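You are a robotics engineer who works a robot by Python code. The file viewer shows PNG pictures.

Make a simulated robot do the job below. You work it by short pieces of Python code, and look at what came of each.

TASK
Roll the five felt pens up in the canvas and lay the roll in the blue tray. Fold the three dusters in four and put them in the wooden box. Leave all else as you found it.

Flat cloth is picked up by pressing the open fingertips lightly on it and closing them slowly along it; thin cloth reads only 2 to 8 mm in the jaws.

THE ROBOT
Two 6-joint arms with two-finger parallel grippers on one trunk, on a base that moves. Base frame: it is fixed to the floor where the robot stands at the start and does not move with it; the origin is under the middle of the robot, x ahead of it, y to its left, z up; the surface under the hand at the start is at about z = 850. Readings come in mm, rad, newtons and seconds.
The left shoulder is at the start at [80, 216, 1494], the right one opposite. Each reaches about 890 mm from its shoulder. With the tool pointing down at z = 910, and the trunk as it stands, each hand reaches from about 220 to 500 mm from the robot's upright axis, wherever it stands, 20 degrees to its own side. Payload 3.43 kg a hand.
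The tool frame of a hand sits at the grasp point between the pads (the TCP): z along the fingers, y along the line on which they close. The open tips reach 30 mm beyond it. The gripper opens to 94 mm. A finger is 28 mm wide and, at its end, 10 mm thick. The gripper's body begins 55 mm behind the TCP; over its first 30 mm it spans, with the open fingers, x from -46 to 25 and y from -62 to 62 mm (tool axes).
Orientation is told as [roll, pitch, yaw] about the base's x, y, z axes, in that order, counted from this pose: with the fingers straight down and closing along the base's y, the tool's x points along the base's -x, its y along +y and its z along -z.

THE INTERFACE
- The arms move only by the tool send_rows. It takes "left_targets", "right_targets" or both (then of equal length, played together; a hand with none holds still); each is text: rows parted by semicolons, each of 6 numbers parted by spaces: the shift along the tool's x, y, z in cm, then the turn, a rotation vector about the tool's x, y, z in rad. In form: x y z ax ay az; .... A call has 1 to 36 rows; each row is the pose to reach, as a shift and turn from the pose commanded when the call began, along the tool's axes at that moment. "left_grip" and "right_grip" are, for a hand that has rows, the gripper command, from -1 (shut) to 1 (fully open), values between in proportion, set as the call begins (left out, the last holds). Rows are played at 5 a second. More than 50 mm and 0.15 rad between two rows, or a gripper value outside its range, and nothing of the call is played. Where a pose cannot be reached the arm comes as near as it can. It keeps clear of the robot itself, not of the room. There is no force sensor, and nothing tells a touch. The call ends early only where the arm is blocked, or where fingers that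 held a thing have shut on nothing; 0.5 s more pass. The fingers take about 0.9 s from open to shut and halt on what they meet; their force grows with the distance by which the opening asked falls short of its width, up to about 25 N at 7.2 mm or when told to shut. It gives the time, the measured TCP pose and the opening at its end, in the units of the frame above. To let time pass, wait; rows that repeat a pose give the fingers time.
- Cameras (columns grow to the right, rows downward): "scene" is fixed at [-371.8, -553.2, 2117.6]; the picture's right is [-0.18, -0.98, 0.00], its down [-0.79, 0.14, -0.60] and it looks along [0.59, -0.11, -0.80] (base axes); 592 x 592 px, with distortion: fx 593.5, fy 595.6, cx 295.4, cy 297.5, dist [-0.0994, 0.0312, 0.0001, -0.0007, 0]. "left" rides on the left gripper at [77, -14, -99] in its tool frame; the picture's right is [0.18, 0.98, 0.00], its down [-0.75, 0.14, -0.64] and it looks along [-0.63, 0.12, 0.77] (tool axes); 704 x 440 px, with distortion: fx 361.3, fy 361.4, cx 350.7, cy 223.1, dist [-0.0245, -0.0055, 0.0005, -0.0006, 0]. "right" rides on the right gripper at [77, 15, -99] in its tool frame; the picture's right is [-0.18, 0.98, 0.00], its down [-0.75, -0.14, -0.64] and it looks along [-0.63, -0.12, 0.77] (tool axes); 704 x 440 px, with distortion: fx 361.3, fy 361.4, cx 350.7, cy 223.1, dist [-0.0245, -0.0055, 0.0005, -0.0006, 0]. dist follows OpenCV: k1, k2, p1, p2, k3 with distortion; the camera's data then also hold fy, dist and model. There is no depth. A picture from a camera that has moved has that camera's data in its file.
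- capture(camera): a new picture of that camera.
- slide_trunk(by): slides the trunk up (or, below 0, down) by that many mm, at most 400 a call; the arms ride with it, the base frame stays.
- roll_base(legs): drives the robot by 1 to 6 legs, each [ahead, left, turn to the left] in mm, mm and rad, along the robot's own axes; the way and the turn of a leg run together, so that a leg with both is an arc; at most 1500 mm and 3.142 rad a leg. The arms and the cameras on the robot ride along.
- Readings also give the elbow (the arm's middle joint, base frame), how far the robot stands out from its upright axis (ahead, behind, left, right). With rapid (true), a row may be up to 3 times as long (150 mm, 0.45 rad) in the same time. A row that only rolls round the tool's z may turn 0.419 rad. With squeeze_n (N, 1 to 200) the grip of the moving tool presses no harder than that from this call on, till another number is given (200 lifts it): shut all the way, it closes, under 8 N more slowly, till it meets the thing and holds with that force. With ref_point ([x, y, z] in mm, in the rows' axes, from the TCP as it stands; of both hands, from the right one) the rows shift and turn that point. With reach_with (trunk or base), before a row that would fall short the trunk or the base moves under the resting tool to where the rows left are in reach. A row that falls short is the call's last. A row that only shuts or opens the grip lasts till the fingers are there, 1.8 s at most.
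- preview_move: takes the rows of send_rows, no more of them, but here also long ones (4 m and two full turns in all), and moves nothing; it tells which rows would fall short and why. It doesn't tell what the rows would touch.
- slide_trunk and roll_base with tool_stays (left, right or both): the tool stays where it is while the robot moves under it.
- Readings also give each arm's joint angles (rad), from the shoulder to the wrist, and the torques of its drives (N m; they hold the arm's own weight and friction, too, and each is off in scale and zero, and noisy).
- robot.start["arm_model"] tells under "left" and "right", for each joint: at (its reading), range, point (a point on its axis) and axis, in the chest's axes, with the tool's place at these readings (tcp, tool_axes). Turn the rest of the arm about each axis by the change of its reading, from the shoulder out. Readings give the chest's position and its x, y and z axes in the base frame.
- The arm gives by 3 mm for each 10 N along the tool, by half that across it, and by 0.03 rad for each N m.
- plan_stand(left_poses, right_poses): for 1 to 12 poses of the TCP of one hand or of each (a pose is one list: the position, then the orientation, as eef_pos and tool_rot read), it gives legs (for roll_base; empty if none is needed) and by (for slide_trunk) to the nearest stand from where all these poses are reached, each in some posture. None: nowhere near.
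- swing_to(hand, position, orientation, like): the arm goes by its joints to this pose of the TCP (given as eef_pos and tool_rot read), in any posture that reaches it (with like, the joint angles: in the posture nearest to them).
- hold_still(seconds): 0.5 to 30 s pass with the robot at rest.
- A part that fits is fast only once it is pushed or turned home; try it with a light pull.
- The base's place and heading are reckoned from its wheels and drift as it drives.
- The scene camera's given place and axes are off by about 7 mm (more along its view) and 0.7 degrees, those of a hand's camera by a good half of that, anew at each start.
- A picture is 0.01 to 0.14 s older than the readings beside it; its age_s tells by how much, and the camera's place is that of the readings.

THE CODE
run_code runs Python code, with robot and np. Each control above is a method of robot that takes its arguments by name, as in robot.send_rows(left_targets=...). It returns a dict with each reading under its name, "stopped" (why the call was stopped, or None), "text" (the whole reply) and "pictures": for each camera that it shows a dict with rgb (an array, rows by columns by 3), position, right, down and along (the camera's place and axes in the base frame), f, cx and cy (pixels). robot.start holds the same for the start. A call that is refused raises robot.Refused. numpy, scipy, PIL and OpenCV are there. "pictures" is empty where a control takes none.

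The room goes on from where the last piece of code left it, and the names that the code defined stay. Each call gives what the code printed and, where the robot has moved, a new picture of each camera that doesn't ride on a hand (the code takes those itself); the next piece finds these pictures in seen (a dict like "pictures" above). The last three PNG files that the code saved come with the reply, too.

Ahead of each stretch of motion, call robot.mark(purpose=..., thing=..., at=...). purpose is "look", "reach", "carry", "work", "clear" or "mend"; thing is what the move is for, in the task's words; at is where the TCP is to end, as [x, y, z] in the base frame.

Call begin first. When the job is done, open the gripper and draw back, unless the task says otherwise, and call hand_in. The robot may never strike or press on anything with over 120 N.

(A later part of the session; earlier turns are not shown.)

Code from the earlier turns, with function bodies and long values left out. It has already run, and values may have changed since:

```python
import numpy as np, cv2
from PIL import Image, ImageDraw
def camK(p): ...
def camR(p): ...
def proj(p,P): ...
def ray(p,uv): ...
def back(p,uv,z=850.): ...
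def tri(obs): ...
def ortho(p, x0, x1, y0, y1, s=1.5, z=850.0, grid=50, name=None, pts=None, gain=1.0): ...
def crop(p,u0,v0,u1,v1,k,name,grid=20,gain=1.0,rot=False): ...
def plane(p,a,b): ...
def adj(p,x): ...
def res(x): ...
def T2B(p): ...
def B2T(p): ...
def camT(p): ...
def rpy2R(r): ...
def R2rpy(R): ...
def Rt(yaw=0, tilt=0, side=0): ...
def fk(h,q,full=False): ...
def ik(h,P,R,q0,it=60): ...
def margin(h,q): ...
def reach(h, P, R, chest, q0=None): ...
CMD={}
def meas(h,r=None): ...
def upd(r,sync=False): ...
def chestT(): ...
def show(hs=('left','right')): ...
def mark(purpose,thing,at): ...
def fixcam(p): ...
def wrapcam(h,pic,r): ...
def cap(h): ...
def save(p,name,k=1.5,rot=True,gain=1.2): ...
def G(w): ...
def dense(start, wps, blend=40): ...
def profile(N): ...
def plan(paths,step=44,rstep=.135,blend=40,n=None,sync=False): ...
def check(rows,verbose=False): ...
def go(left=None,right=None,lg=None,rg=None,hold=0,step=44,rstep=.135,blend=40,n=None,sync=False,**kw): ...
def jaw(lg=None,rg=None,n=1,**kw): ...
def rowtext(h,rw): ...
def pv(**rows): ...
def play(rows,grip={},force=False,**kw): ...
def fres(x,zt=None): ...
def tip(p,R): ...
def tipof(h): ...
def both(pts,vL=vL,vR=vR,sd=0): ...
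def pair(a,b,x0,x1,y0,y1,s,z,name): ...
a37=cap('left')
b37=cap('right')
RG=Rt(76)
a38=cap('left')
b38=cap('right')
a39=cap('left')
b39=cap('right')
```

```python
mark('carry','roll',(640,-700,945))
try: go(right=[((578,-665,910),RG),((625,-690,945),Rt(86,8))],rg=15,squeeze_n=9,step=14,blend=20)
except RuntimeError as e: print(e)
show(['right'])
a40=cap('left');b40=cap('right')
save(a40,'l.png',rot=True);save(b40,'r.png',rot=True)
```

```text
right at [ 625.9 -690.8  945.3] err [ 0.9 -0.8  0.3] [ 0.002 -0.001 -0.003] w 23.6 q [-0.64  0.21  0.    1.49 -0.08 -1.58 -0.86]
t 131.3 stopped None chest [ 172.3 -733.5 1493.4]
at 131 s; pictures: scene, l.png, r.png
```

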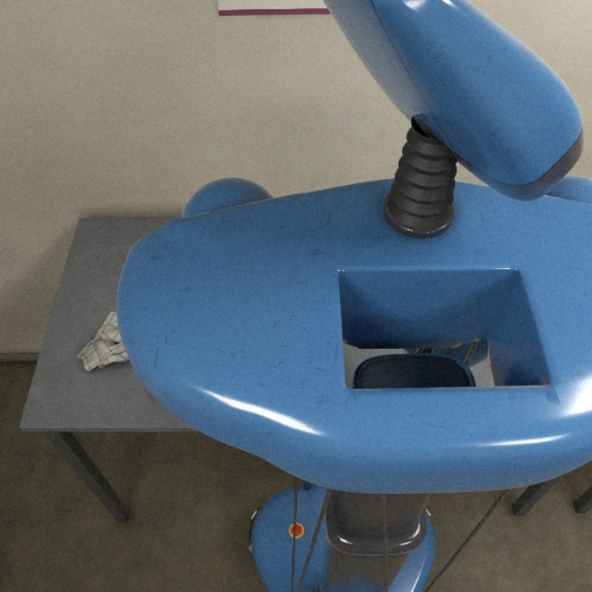

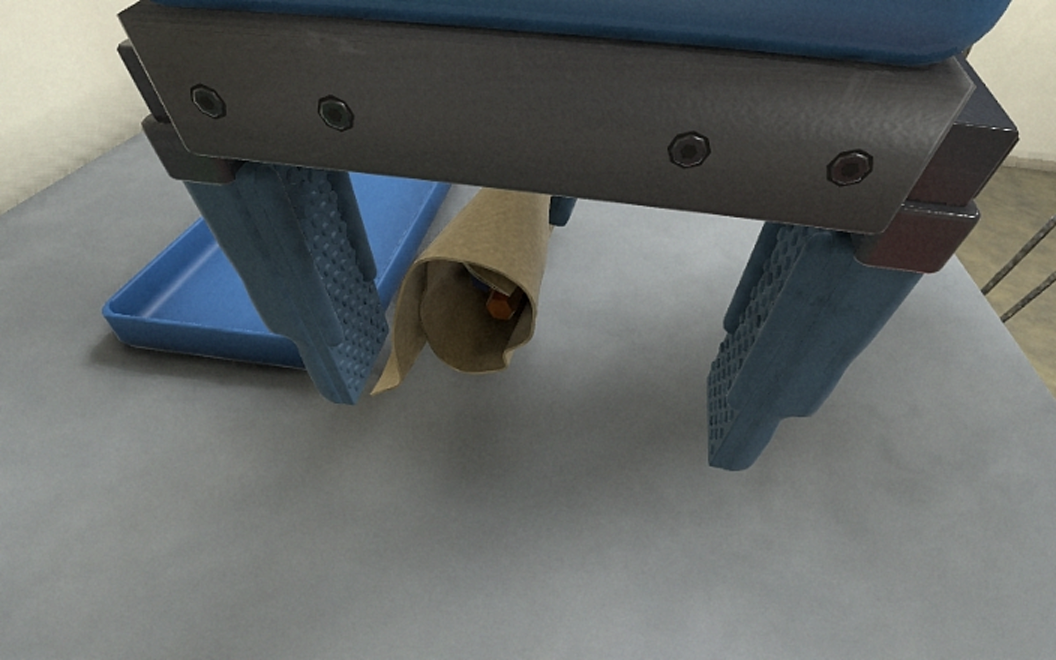

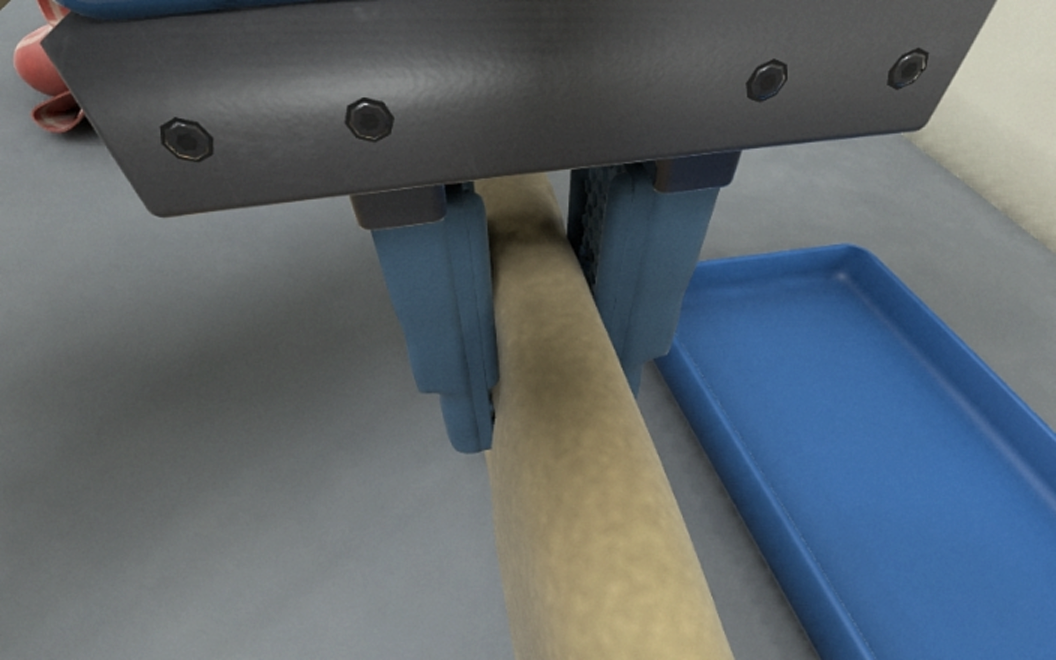

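```python
RG=Rt(91.4,8)
mark('carry','roll',(778,-768,892))
try: go(right=[tip((690,-755,912),Rt(90,8)),tip((742,-768,893),RG),tip((768,-768,872),RG),tip((784,-768,863),RG)],left=[((700,-530,975),Rt(-90,3,-8)),((760,-545,950),Rt(-90,6,-22))],step=14,blend=20)
except RuntimeError as e: print(e)
show()
a41=cap('left');b41=cap('right')
save(a41,'l.png',rot=True);save(b41,'r.png',rot=True)
```

```text
left at [ 759.6 -546.1  951. ] err [-0.4 -1.1  1. ] [ 0.003  0.    -0.003] w 94.0 q [ 0.09  0.4   0.    1.18  0.39 -1.52 -1.68]
right at [ 781.1 -767.8  899.2] err [1.3 0.2 6.5] [ 0.    -0.    -0.002] w 23.9 q [-0.34  0.6   0.    0.73 -0.05 -1.2  -1.23]
t 135.4 stopped None chest [ 169.6 -733.4 1493.4]
at 136 s; pictures: scene, l.png, r.png
```

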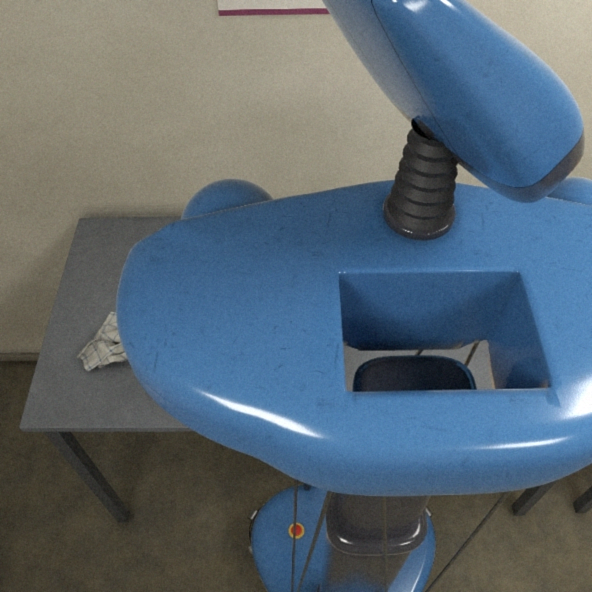

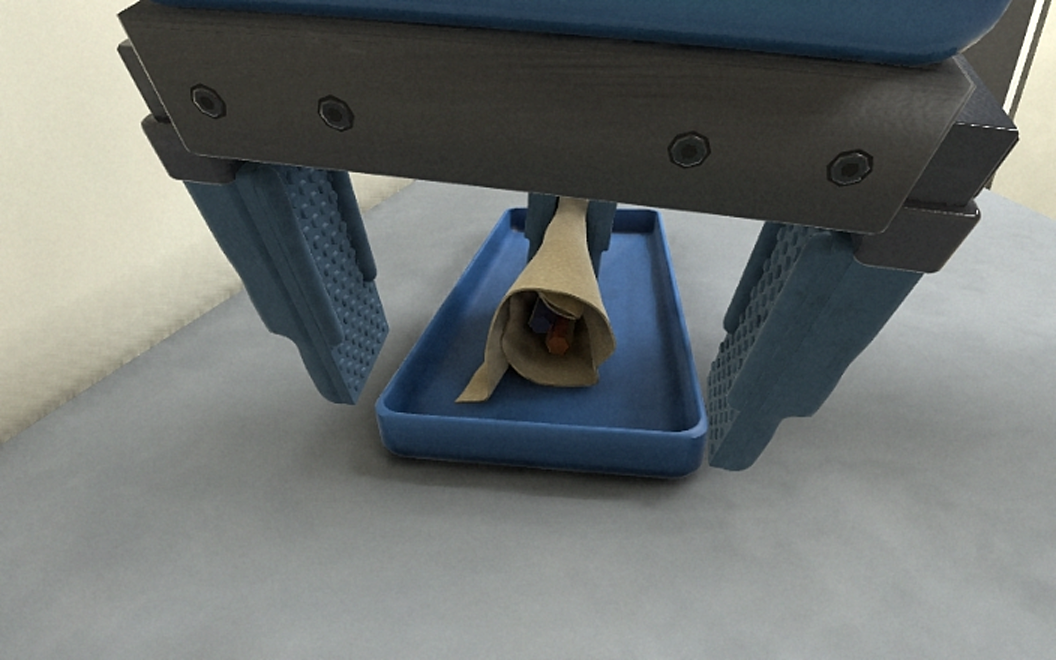

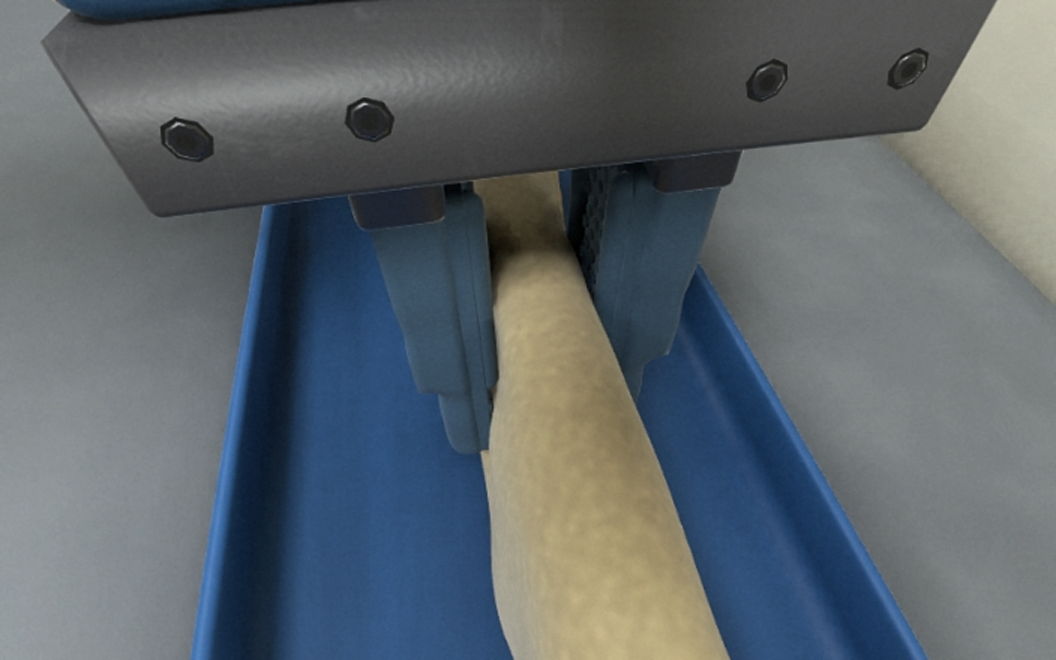

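```python
def zoom(p,u0,v0,u1,v1,k,name,gain=1.5,rot=True):
    im=p['rgb'][v0:v1,u0:u1]
    if rot: im=im[::-1,::-1]
    im=cv2.resize(np.ascontiguousarray(im),None,fx=k,fy=k,interpolation=cv2.INTER_CUBIC)
    Image.fromarray((255*np.clip(im/255.*gain,0,1)**0.75).astype(np.uint8)).save(name)
zoom(a41,265,150,425,320,5,'l.png',1.3)
zoom(a40,310,160,480,330,5,'l0.png',1.2)
```

```text
at 136 s; pictures: l.png, l0.png
```

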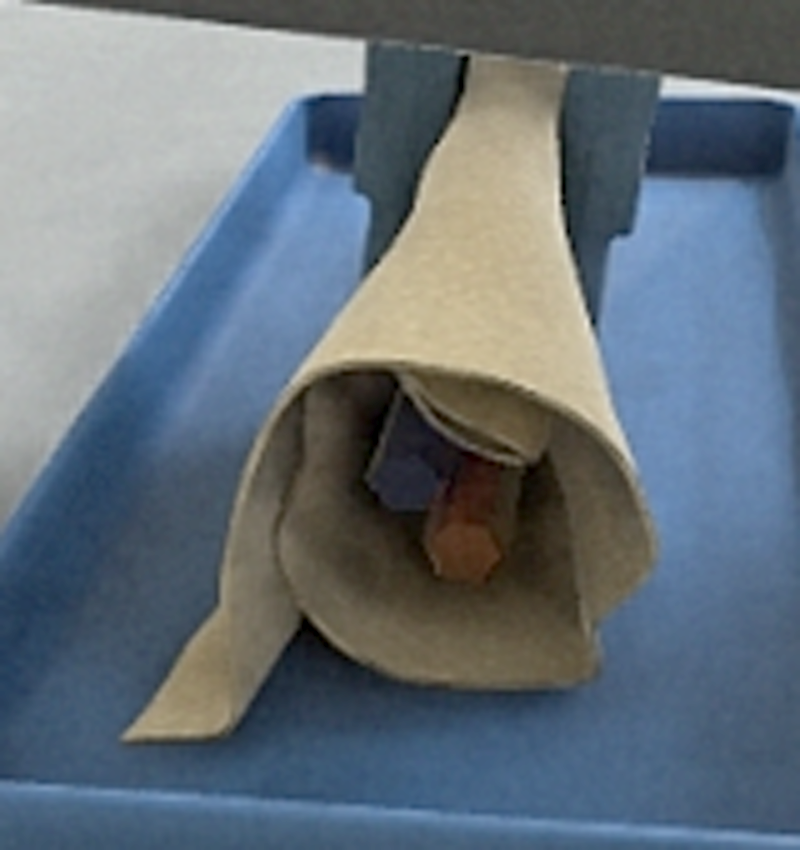

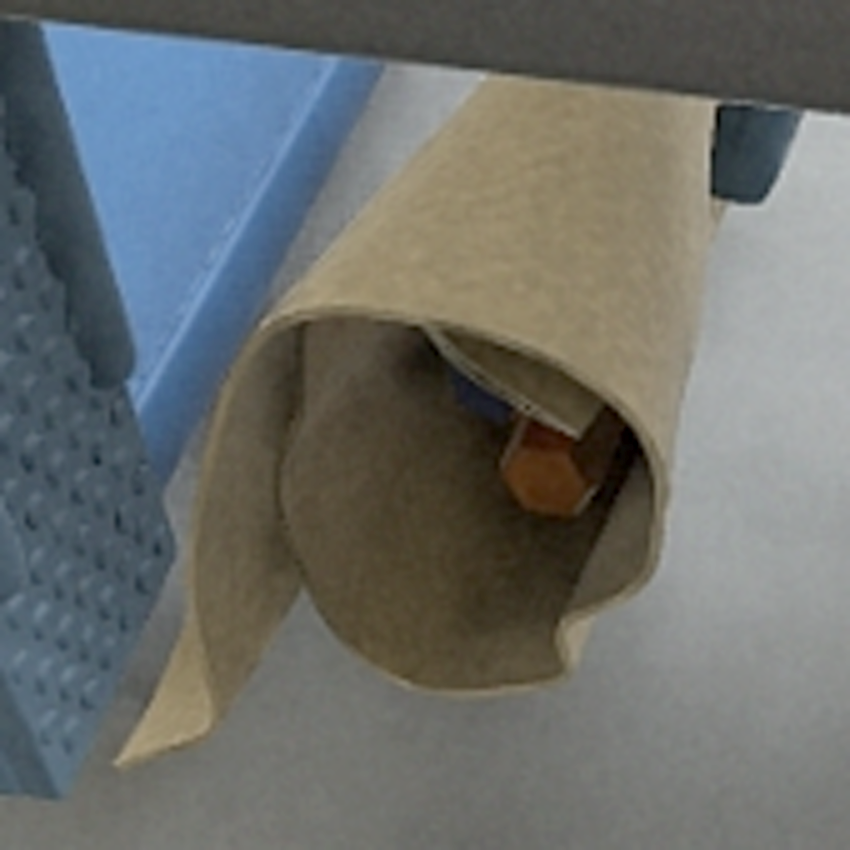

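```python
mark('mend','roll',(530,-790,905))
RS=Rt(0,0,58)
try: go(right=[tip((780,-768,915),Rt(91,8)),tip((680,-775,925),Rt(60,5,5)),tip((545,-770,915),Rt(5,0,35)),tip((530,-765,888),RS)],
        left=[((660,-520,975),Rt(-90,0,-15)),tip((530,-610,925),Rt(-90,0,-20))],step=25,rstep=.1,blend=40)
except RuntimeError as e: print(e)
show()
a42=cap('left');b42=cap('right')
save(a42,'l.png',rot=True);save(b42,'r.png',rot=True)
```

```text
left at [ 530.1 -601.   954.1] err [ 0.1 -1.3  0.9] [0.007 0.    0.004] w 94.0 q [-0.06 -0.21  0.    1.95  0.35 -1.71 -1.46]
right at [ 530.3 -791.   904.4] err [ 0.3 -0.6  0.5] [-0.    -0.003 -0.002] w 22.4 q [ 0.06 -0.16  0.    1.47  1.02 -1.48 -0.25]
t 141.6 stopped None chest [ 172.1 -733.6 1493.4]
at 142 s; pictures: scene, l.png, r.png
```

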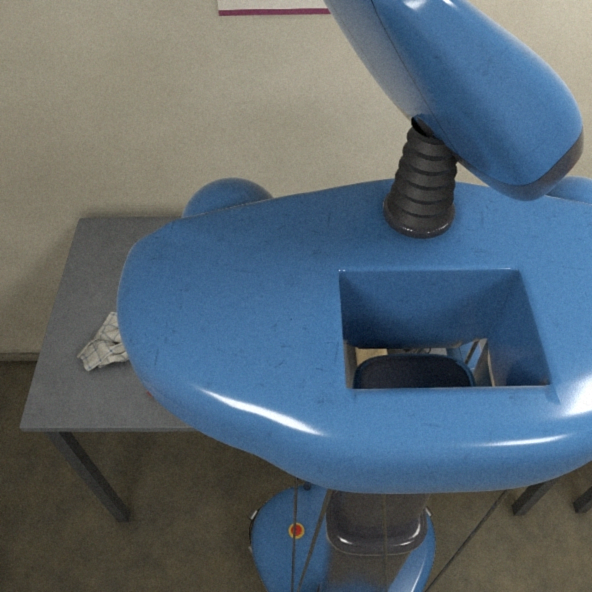

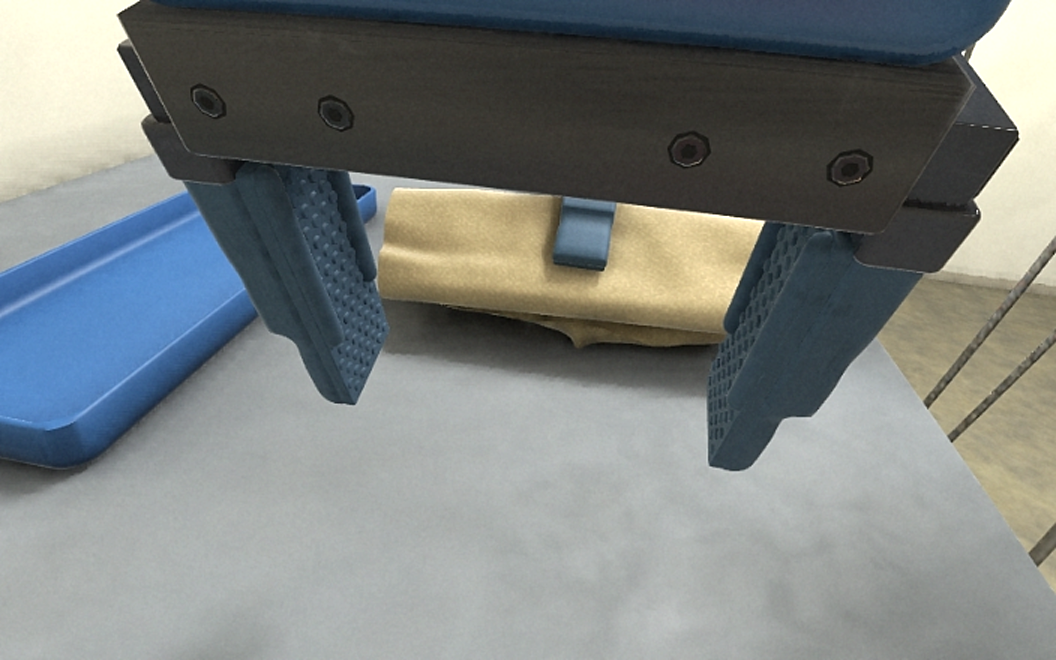

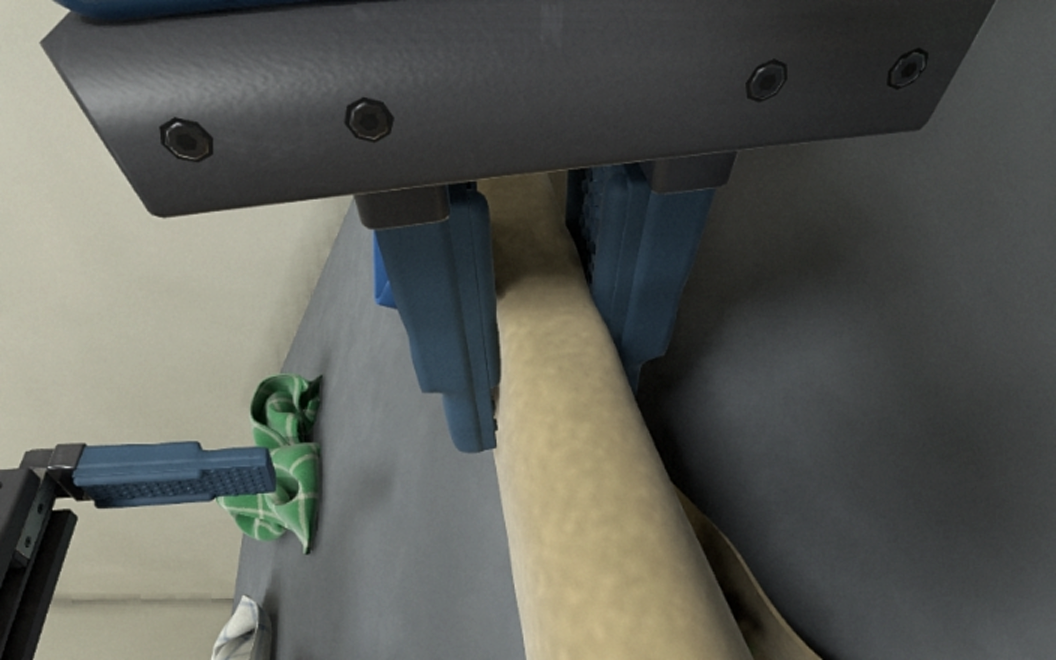

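```python
zoom(a42,200,180,470,290,4,'l0.png',1.4)
try: go(right=[tip((530,-790,880),RS),tip((530,-825,875),RS)],left=[tip((530,-690,915),Rt(-90,0,-22))],step=12,blend=20)
except RuntimeError as e: print(e)
show()
a43=cap('left');b43=cap('right')
save(a43,'l.png',rot=True);save(b43,'r.png',rot=True,gain=1.6)
```

```text
left at [ 530.3 -679.7  943.5] err [ 0.3 -1.   0.7] [-0.     0.004  0.003] w 94.0 q [-0.3  -0.18  0.    1.87  0.37 -1.58 -1.25]
right at [ 530.8 -851.   891.3] err [ 0.8 -0.5  0.4] [-0.    -0.003 -0.002] w 22.4 q [ 0.27 -0.12  0.    1.39  0.96 -1.62 -0.4 ]
t 143.6 stopped None chest [ 172.1 -733.7 1493.4]
at 144 s; pictures: scene, l0.png, l.png, r.png
```

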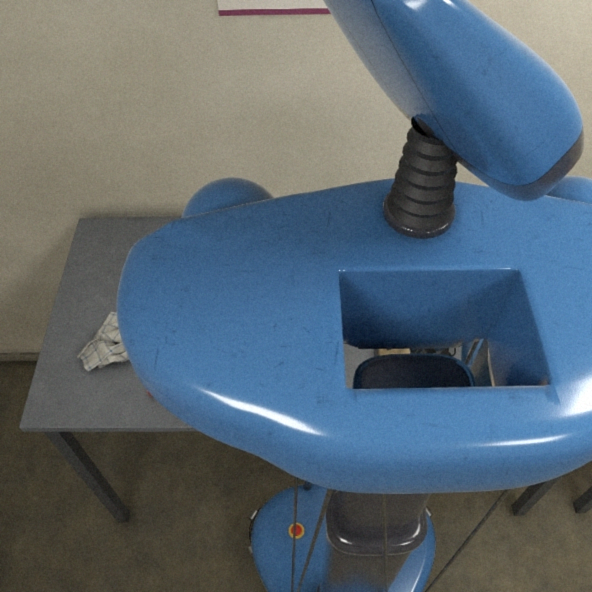

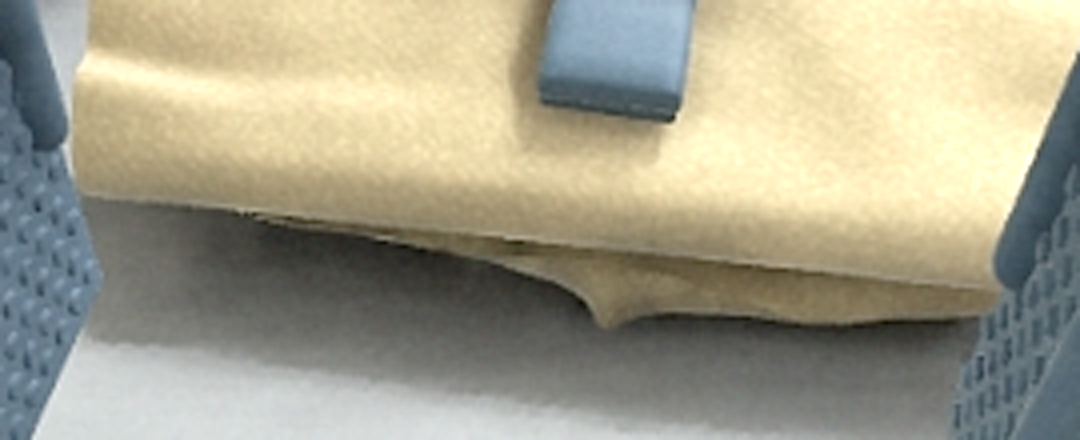

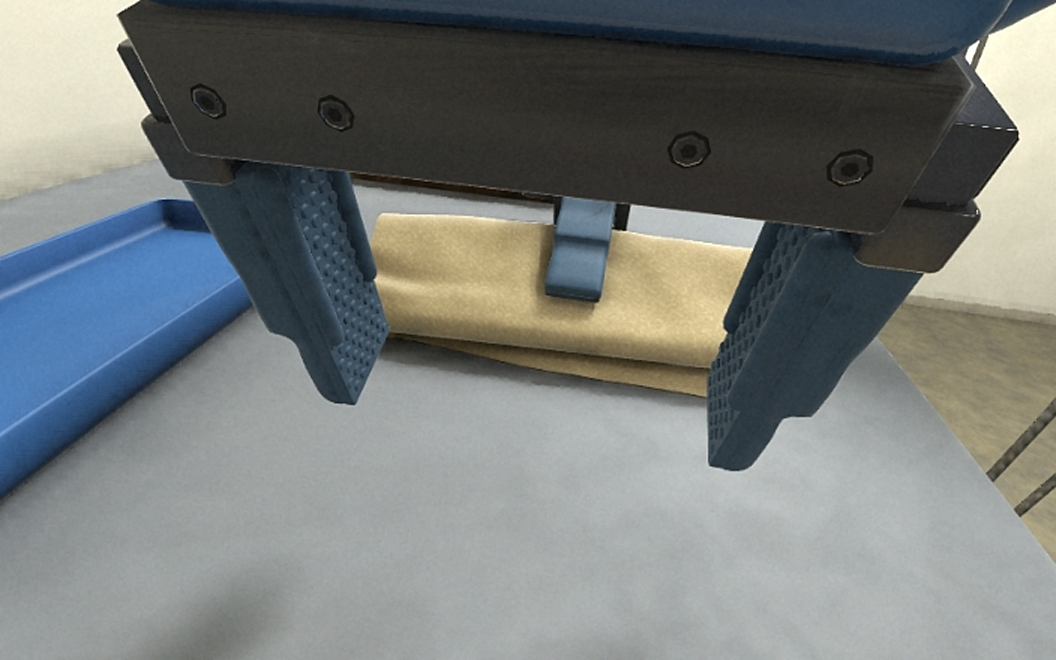

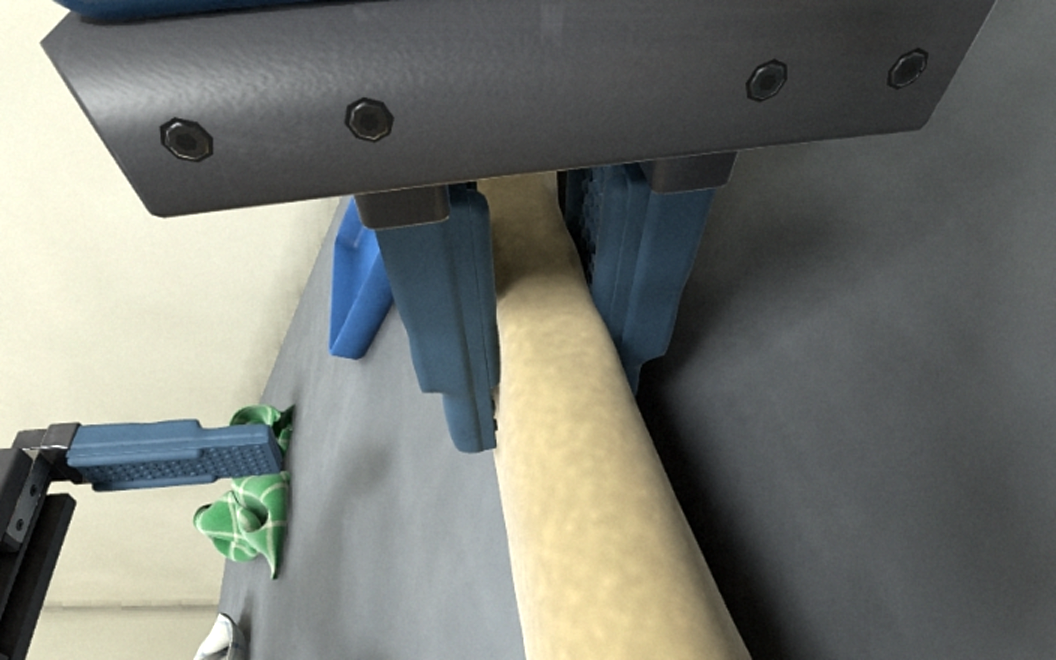

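```python
ortho(a43,400,670,-900,-700,s=3,z=851.3,name='o0.png',grid=20,gain=1.3,pts=[tipof('right')])
```

```text
at 144 s; pictures: o0.png
```

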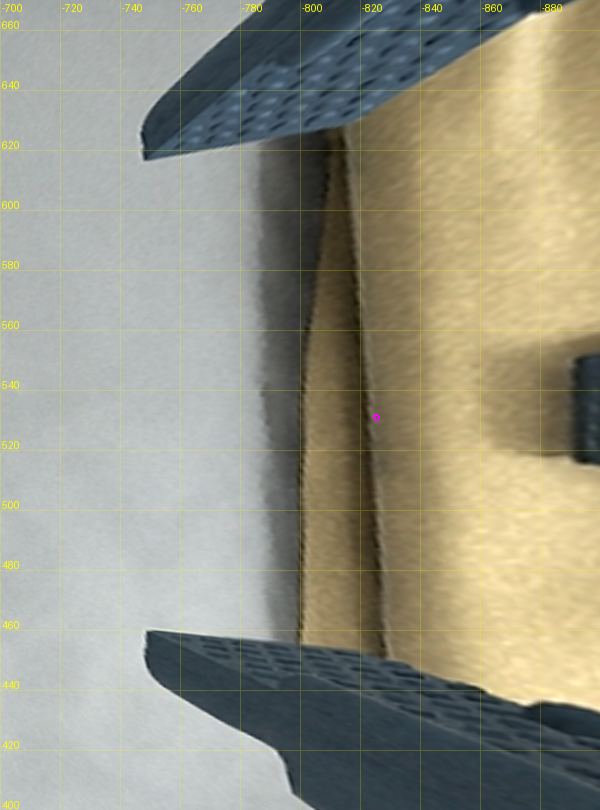

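```python
mark('clear','roll',(530,-945,935))
try:
    go(right=[tip((530,-828,876),RS),tip((530,-885,888),RS),tip((530,-925,912),Rt(0,0,35))],rg=33,step=11,blend=20,squeeze_n=20)
except RuntimeError as e: print(e)
mark('reach','roll',(530,-790,930))
go(left=[tip((530,-785,905),Rt(-90,0,-5))],right=[tip((530,-945,925),Rt(0,0,25))],rg=94)
show()
a44=cap('left');b44=cap('right')
save(a44,'l.png',rot=True);save(b44,'r.png',rot=True,gain=1.4)
pair(a44,b44,400,670,-920,-720,2.5,860,'o1.png')
```

```text
left at [ 530.  -783.7  935.1] err [ 0.  -1.3  0.2] [0.003 0.    0.004] w 94.0 q [-0.73  0.04  0.    1.66  0.06 -1.65 -0.83]
right at [ 530.9 -958.7  952.4] err [ 0.9 -1.1  0.2] [0.002 0.002 0.002] w 94.0 q [ 0.34 -0.17  0.    1.88  0.43 -1.84 -0.24]
t 147.8 stopped None chest [ 172.2 -734.2 1493.4]
at 148 s; pictures: scene, l.png, r.png, o1.png
```

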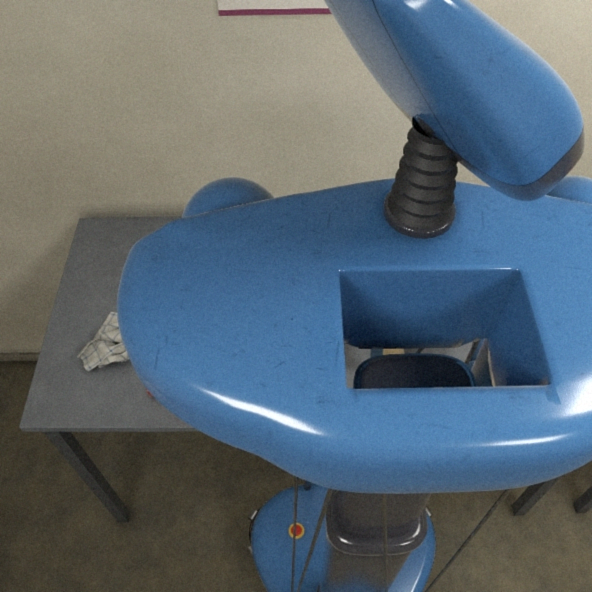

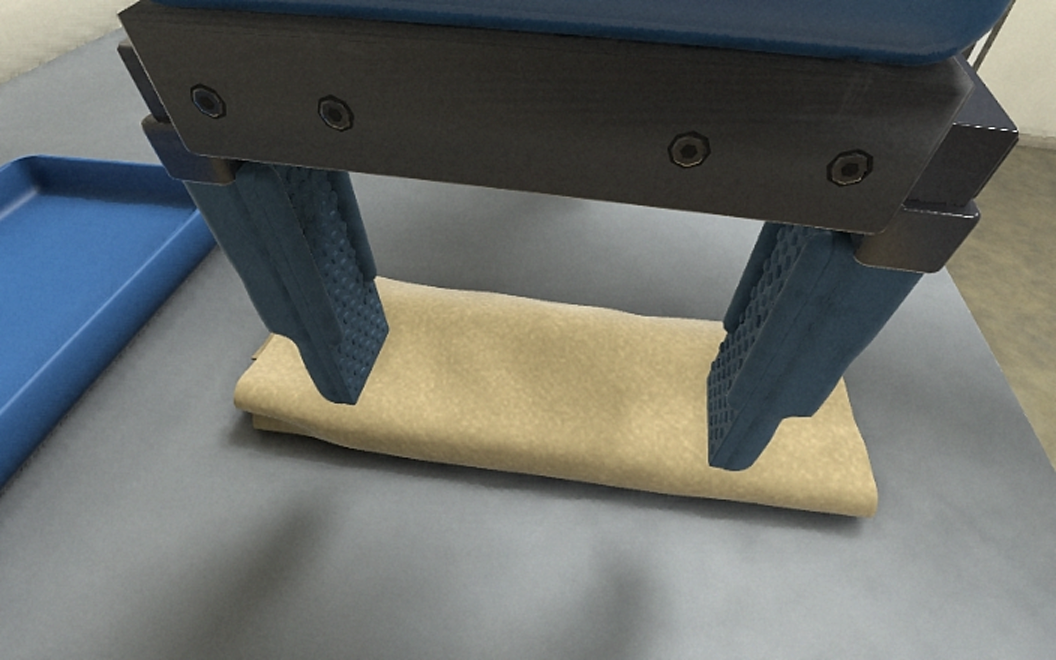

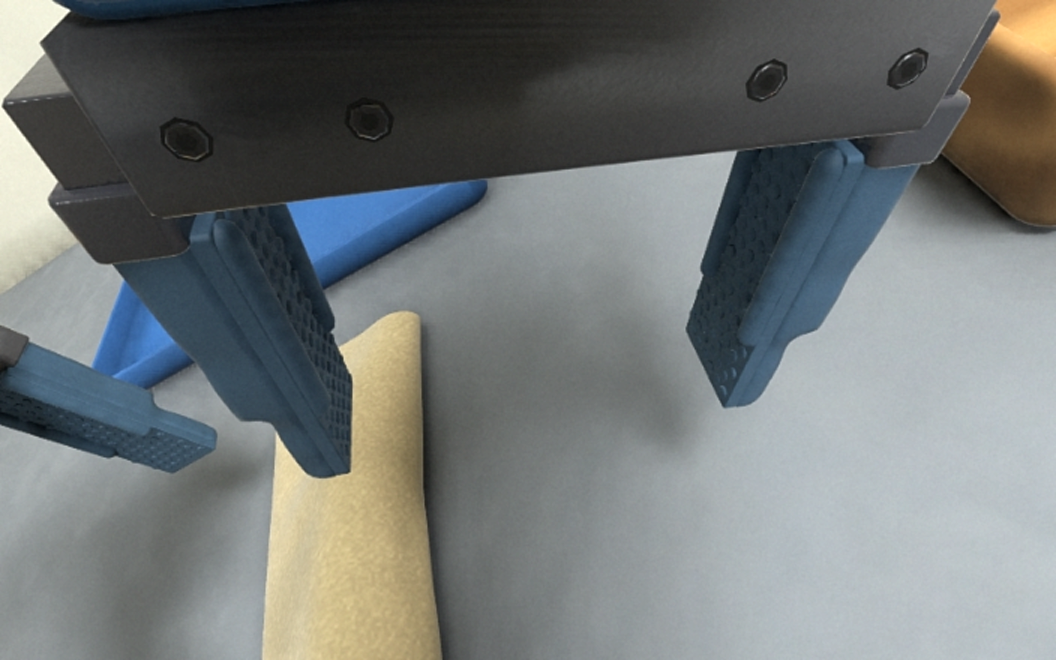

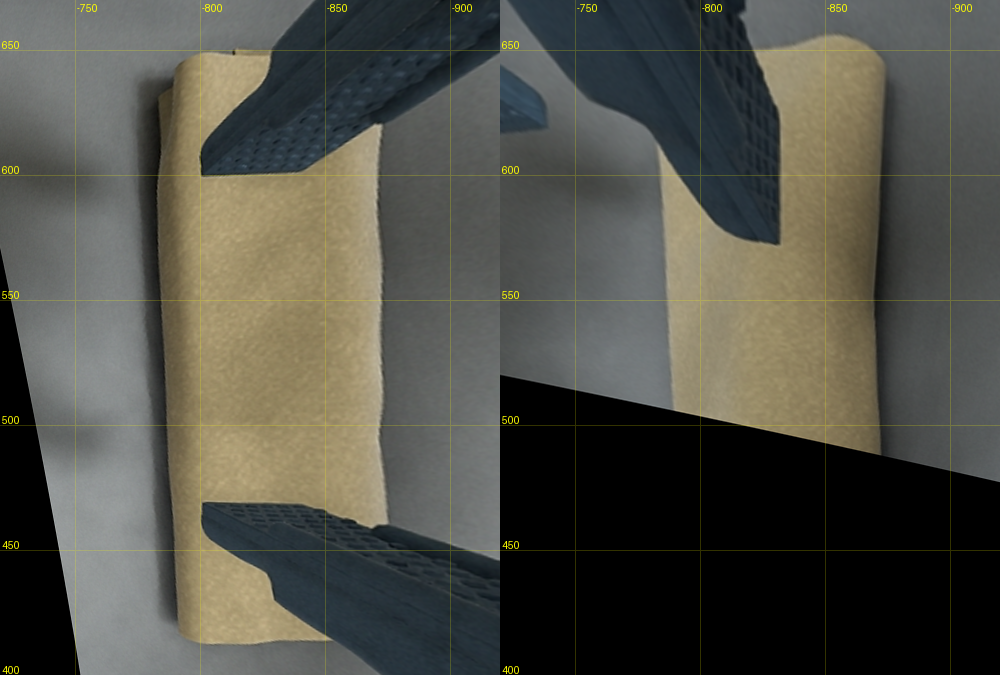

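```python
mark('work','roll',(530,-900,899))
RL=Rt(-91,0,0)
go(left=[tip((530,-802,885),RL),tip((530,-802,869),RL)],right=[tip((515,-1030,935),Rt(0,0,20))],step=25,blend=10);show(['left']);print(tipof('left'))
```

```text
left at [ 530.2 -802.8  898.9] err [ 0.2 -0.8 -0.1] [0.    0.003 0.001] w 94.0 q [-0.8   0.12  0.    1.46  0.   -1.58 -0.79]
t 149.2 stopped None chest [ 172.2 -733.8 1493.4]
[ 530.13306183 -802.80088813  868.900135  ]
at 149 s; pictures: scene
```

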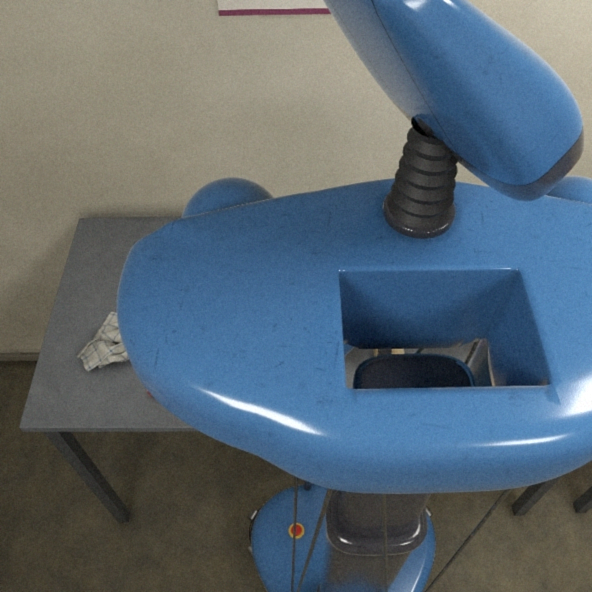

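```python
go(left=[tip((530,-806,866.5),RL),tip((529,-900,867),RL)],step=10,blend=4);show(['left']);print(tipof('left'))
a45=cap('left');b45=cap('right')
save(a45,'l.png',rot=True)
pair(a45,b45,400,670,-960,-760,2.5,855,'o1.png')
```

```text
left at [ 528.9 -900.5  897.7] err [-0.1 -0.5  0.7] [0.    0.002 0.001] w 94.0 q [-0.95  0.35  0.    1.13  0.   -1.49 -0.64]
t 151.9 stopped None chest [ 172.  -733.7 1493.4]
[ 528.83714248 -900.47947795  867.70006   ]
at 152 s; pictures: scene, l.png, o1.png
```

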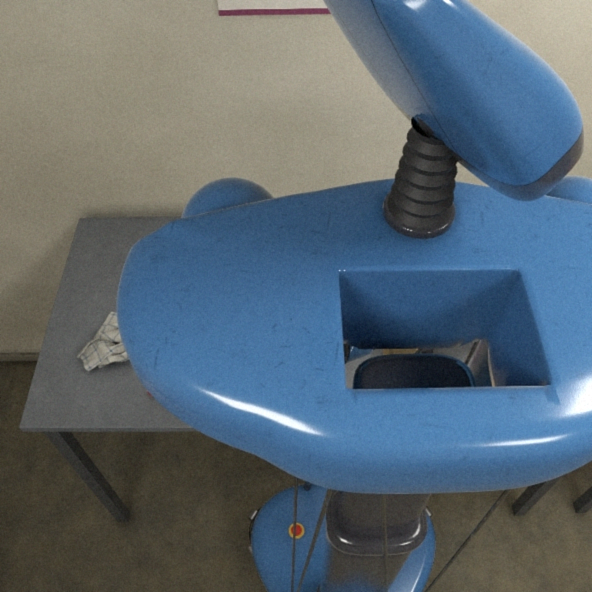

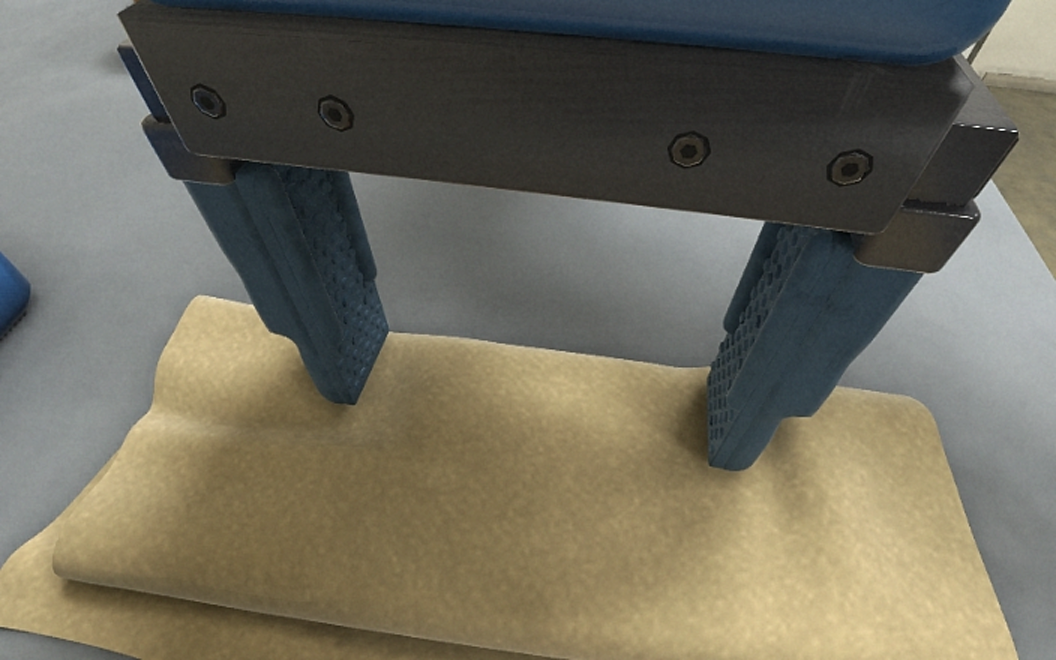

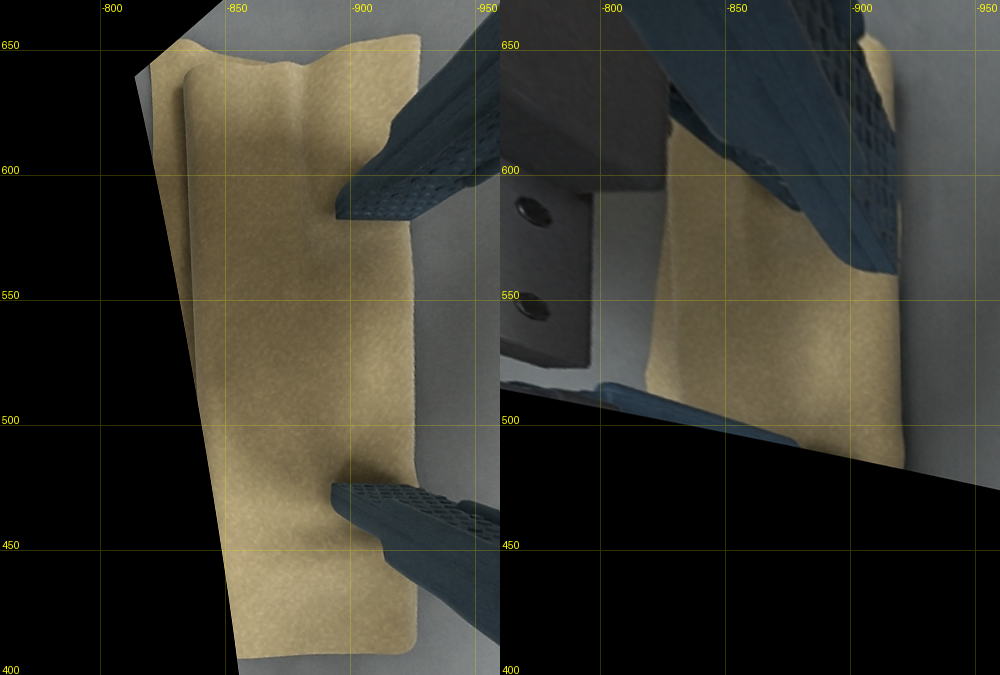

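```python
go(left=[tip((529,-898,882),RL),tip((529,-866,882),RL),tip((529,-866,866.7),RL),tip((528,-922,866.7),RL)],right=[tip((505,-1050,945),Rt(0,0,20))],step=14,blend=6)
mark('reach','canvas',(528,-812,920))
RL2=Rt(-91,0,-35)
go(left=[tip((528,-918,888),RL),tip((528,-835,895),Rt(-91,0,-22))],blend=15,step=30);show(['left'])
a46=cap('left');b46=cap('right')
save(a46,'l.png',rot=True)
pair(a46,b46,400,670,-980,-780,2.5,853,'o1.png')
```

```text
left at [ 528.2 -824.7  923.5] err [ 0.2 -1.   0.7] [-0.     0.003 -0.004] w 94.0 q [-0.7   0.01  0.    1.62  0.3  -1.39 -0.92]
t 156.0 stopped None chest [ 172.  -733.6 1493.4]
at 156 s; pictures: scene, l.png, o1.png
```

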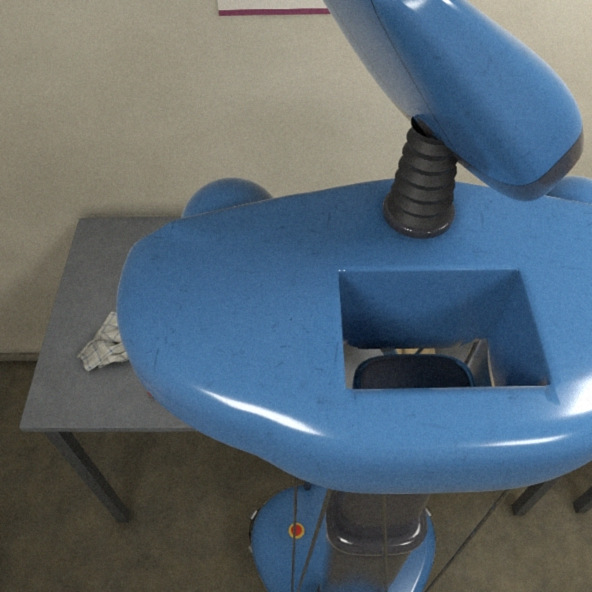

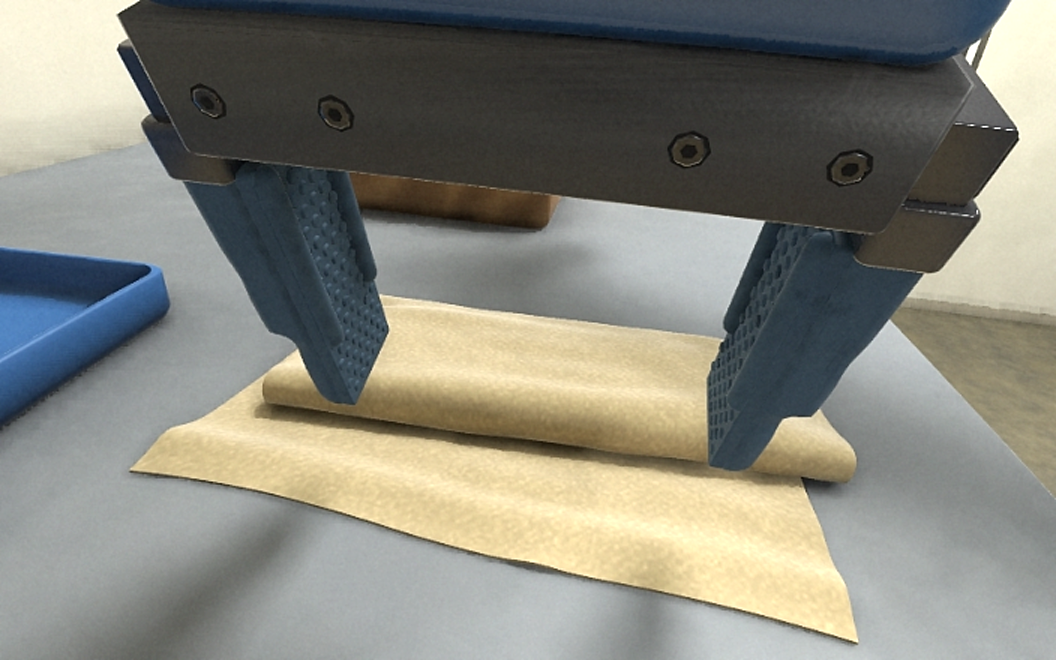

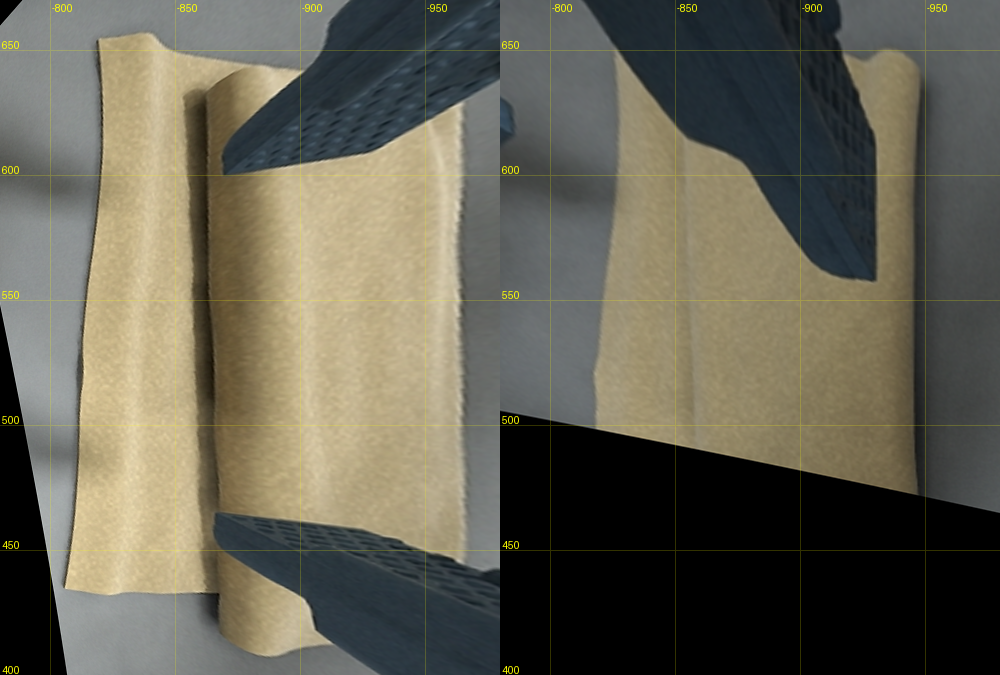

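```python
mark('work','roll',(528,-904,885))
RR=Rt(-1)
go(right=[tip((528,-930,915),Rt(-1,0,5)),tip((528,-904,890),RR),tip((528,-904,855),RR)],left=[tip((530,-805,890),Rt(-91,0,-38))],step=30,blend=20);show()
try: jaw(rg=50,squeeze_n=15,n=3)
except RuntimeError as e: print(e)
show(['right'])
a47=cap('left');b47=cap('right')
save(a47,'l.png',rot=True);save(b47,'r.png',rot=True)
```

```text
left at [ 529.7 -787.6  913.5] err [-0.3 -1.1 -0.1] [0.    0.001 0.002] w 94.0 q [-0.48 -0.11  0.    1.62  0.62 -1.24 -1.23]
right at [ 528.7 -904.8  884.9] err [ 0.7 -0.8 -0.1] [ 0.002 -0.     0.001] w 94.0 q [-0.15 -0.21  0.    1.76  0.   -1.56  0.18]
t 158.0 stopped None chest [ 172.2 -733.8 1493.4]
right at [ 528.6 -905.   885.8] err [ 0.6 -1.   0.8] [0.002 0.002 0.001] w 49.8 q [-0.15 -0.21  0.    1.77  0.   -1.56  0.17]
t 160.5 stopped None chest [ 172.  -733.6 1493.4]
at 161 s; pictures: scene, l.png, r.png
```

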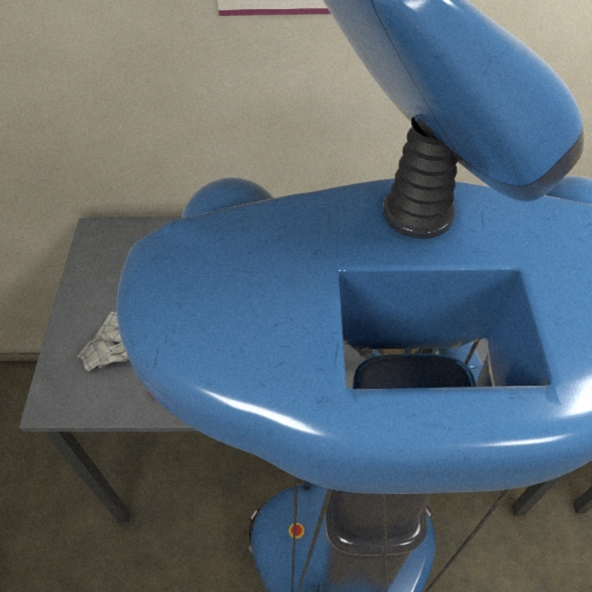

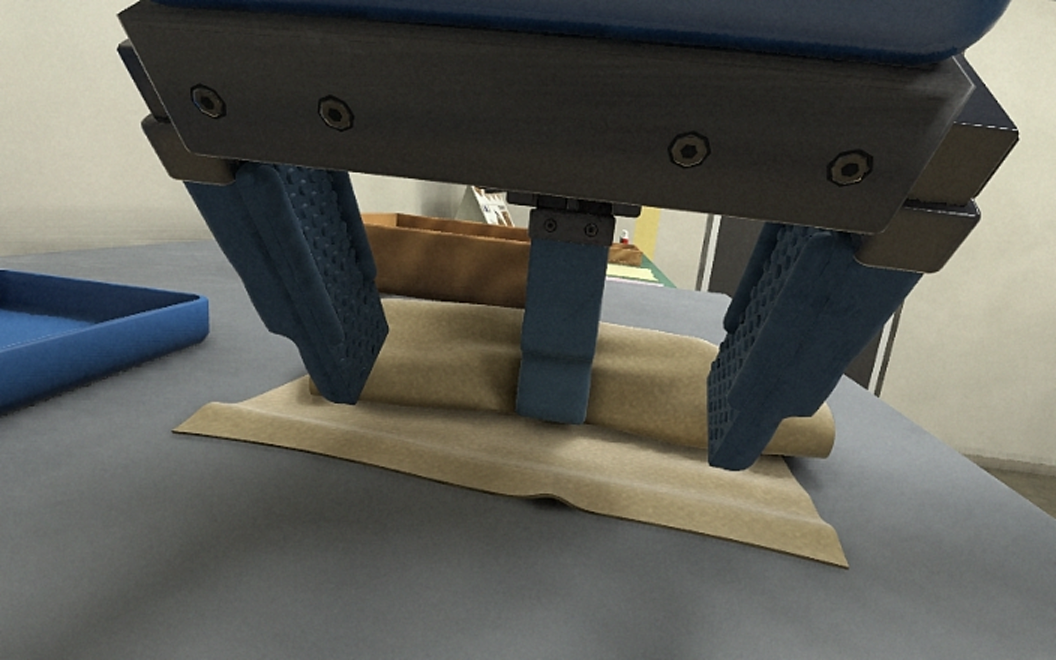

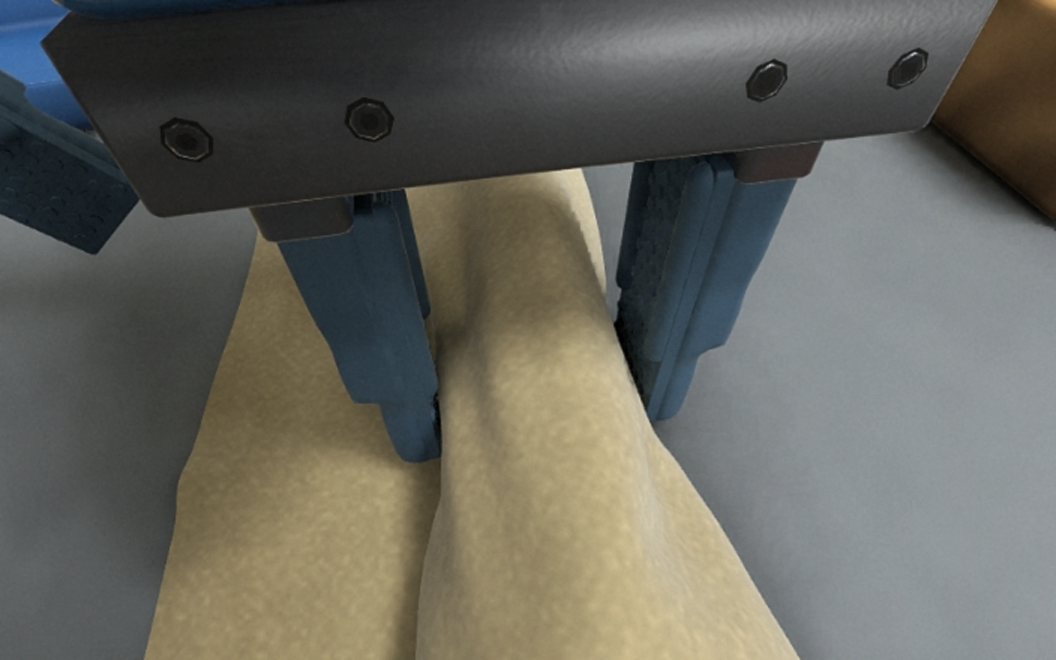

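```python
RL2=Rt(-92,0,-36)
go(left=[tip((530,-838,875),RL2),tip((530,-843,857.3),RL2)],right=[tip((528,-907,855.5),RR)],rg=57,step=20,blend=10,squeeze_n=20);show()
mark('work','roll',(527,-940,886))
go(right=[tip((527,-938,855.5),RR)],step=7);show()
a48=cap('left');b48=cap('right')
save(a48,'l.png',rot=True);save(b48,'r.png',rot=True)
```

```text
left at [ 530.  -826.1  884.1] err [ 0.  -0.7  2.5] [-0.004  0.011  0.   ] w 93.9 q [-0.59 -0.02  0.    1.45  0.58 -1.13 -1.19]
right at [ 528.5 -907.7  886.1] err [ 0.5 -0.7  0.6] [ 0.002 -0.     0.001] w 56.8 q [-0.14 -0.21  0.    1.77  0.   -1.56  0.16]
t 161.8 stopped None chest [ 171.2 -733.1 1493.5]
left at [ 530.3 -826.2  884. ] err [ 0.3 -0.8  2.4] [-0.004  0.013 -0.001] w 94.0 q [-0.59 -0.02  0.    1.45  0.58 -1.13 -1.19]
right at [ 527.3 -938.7  885.5] err [ 0.3 -0.7  0. ] [ 0.003 -0.     0.001] w 56.8 q [-0.03 -0.22  0.    1.78  0.   -1.56  0.05]
t 163.3 stopped None chest [ 171.7 -733.3 1493.4]
at 163 s; pictures: scene, l.png, r.png
```

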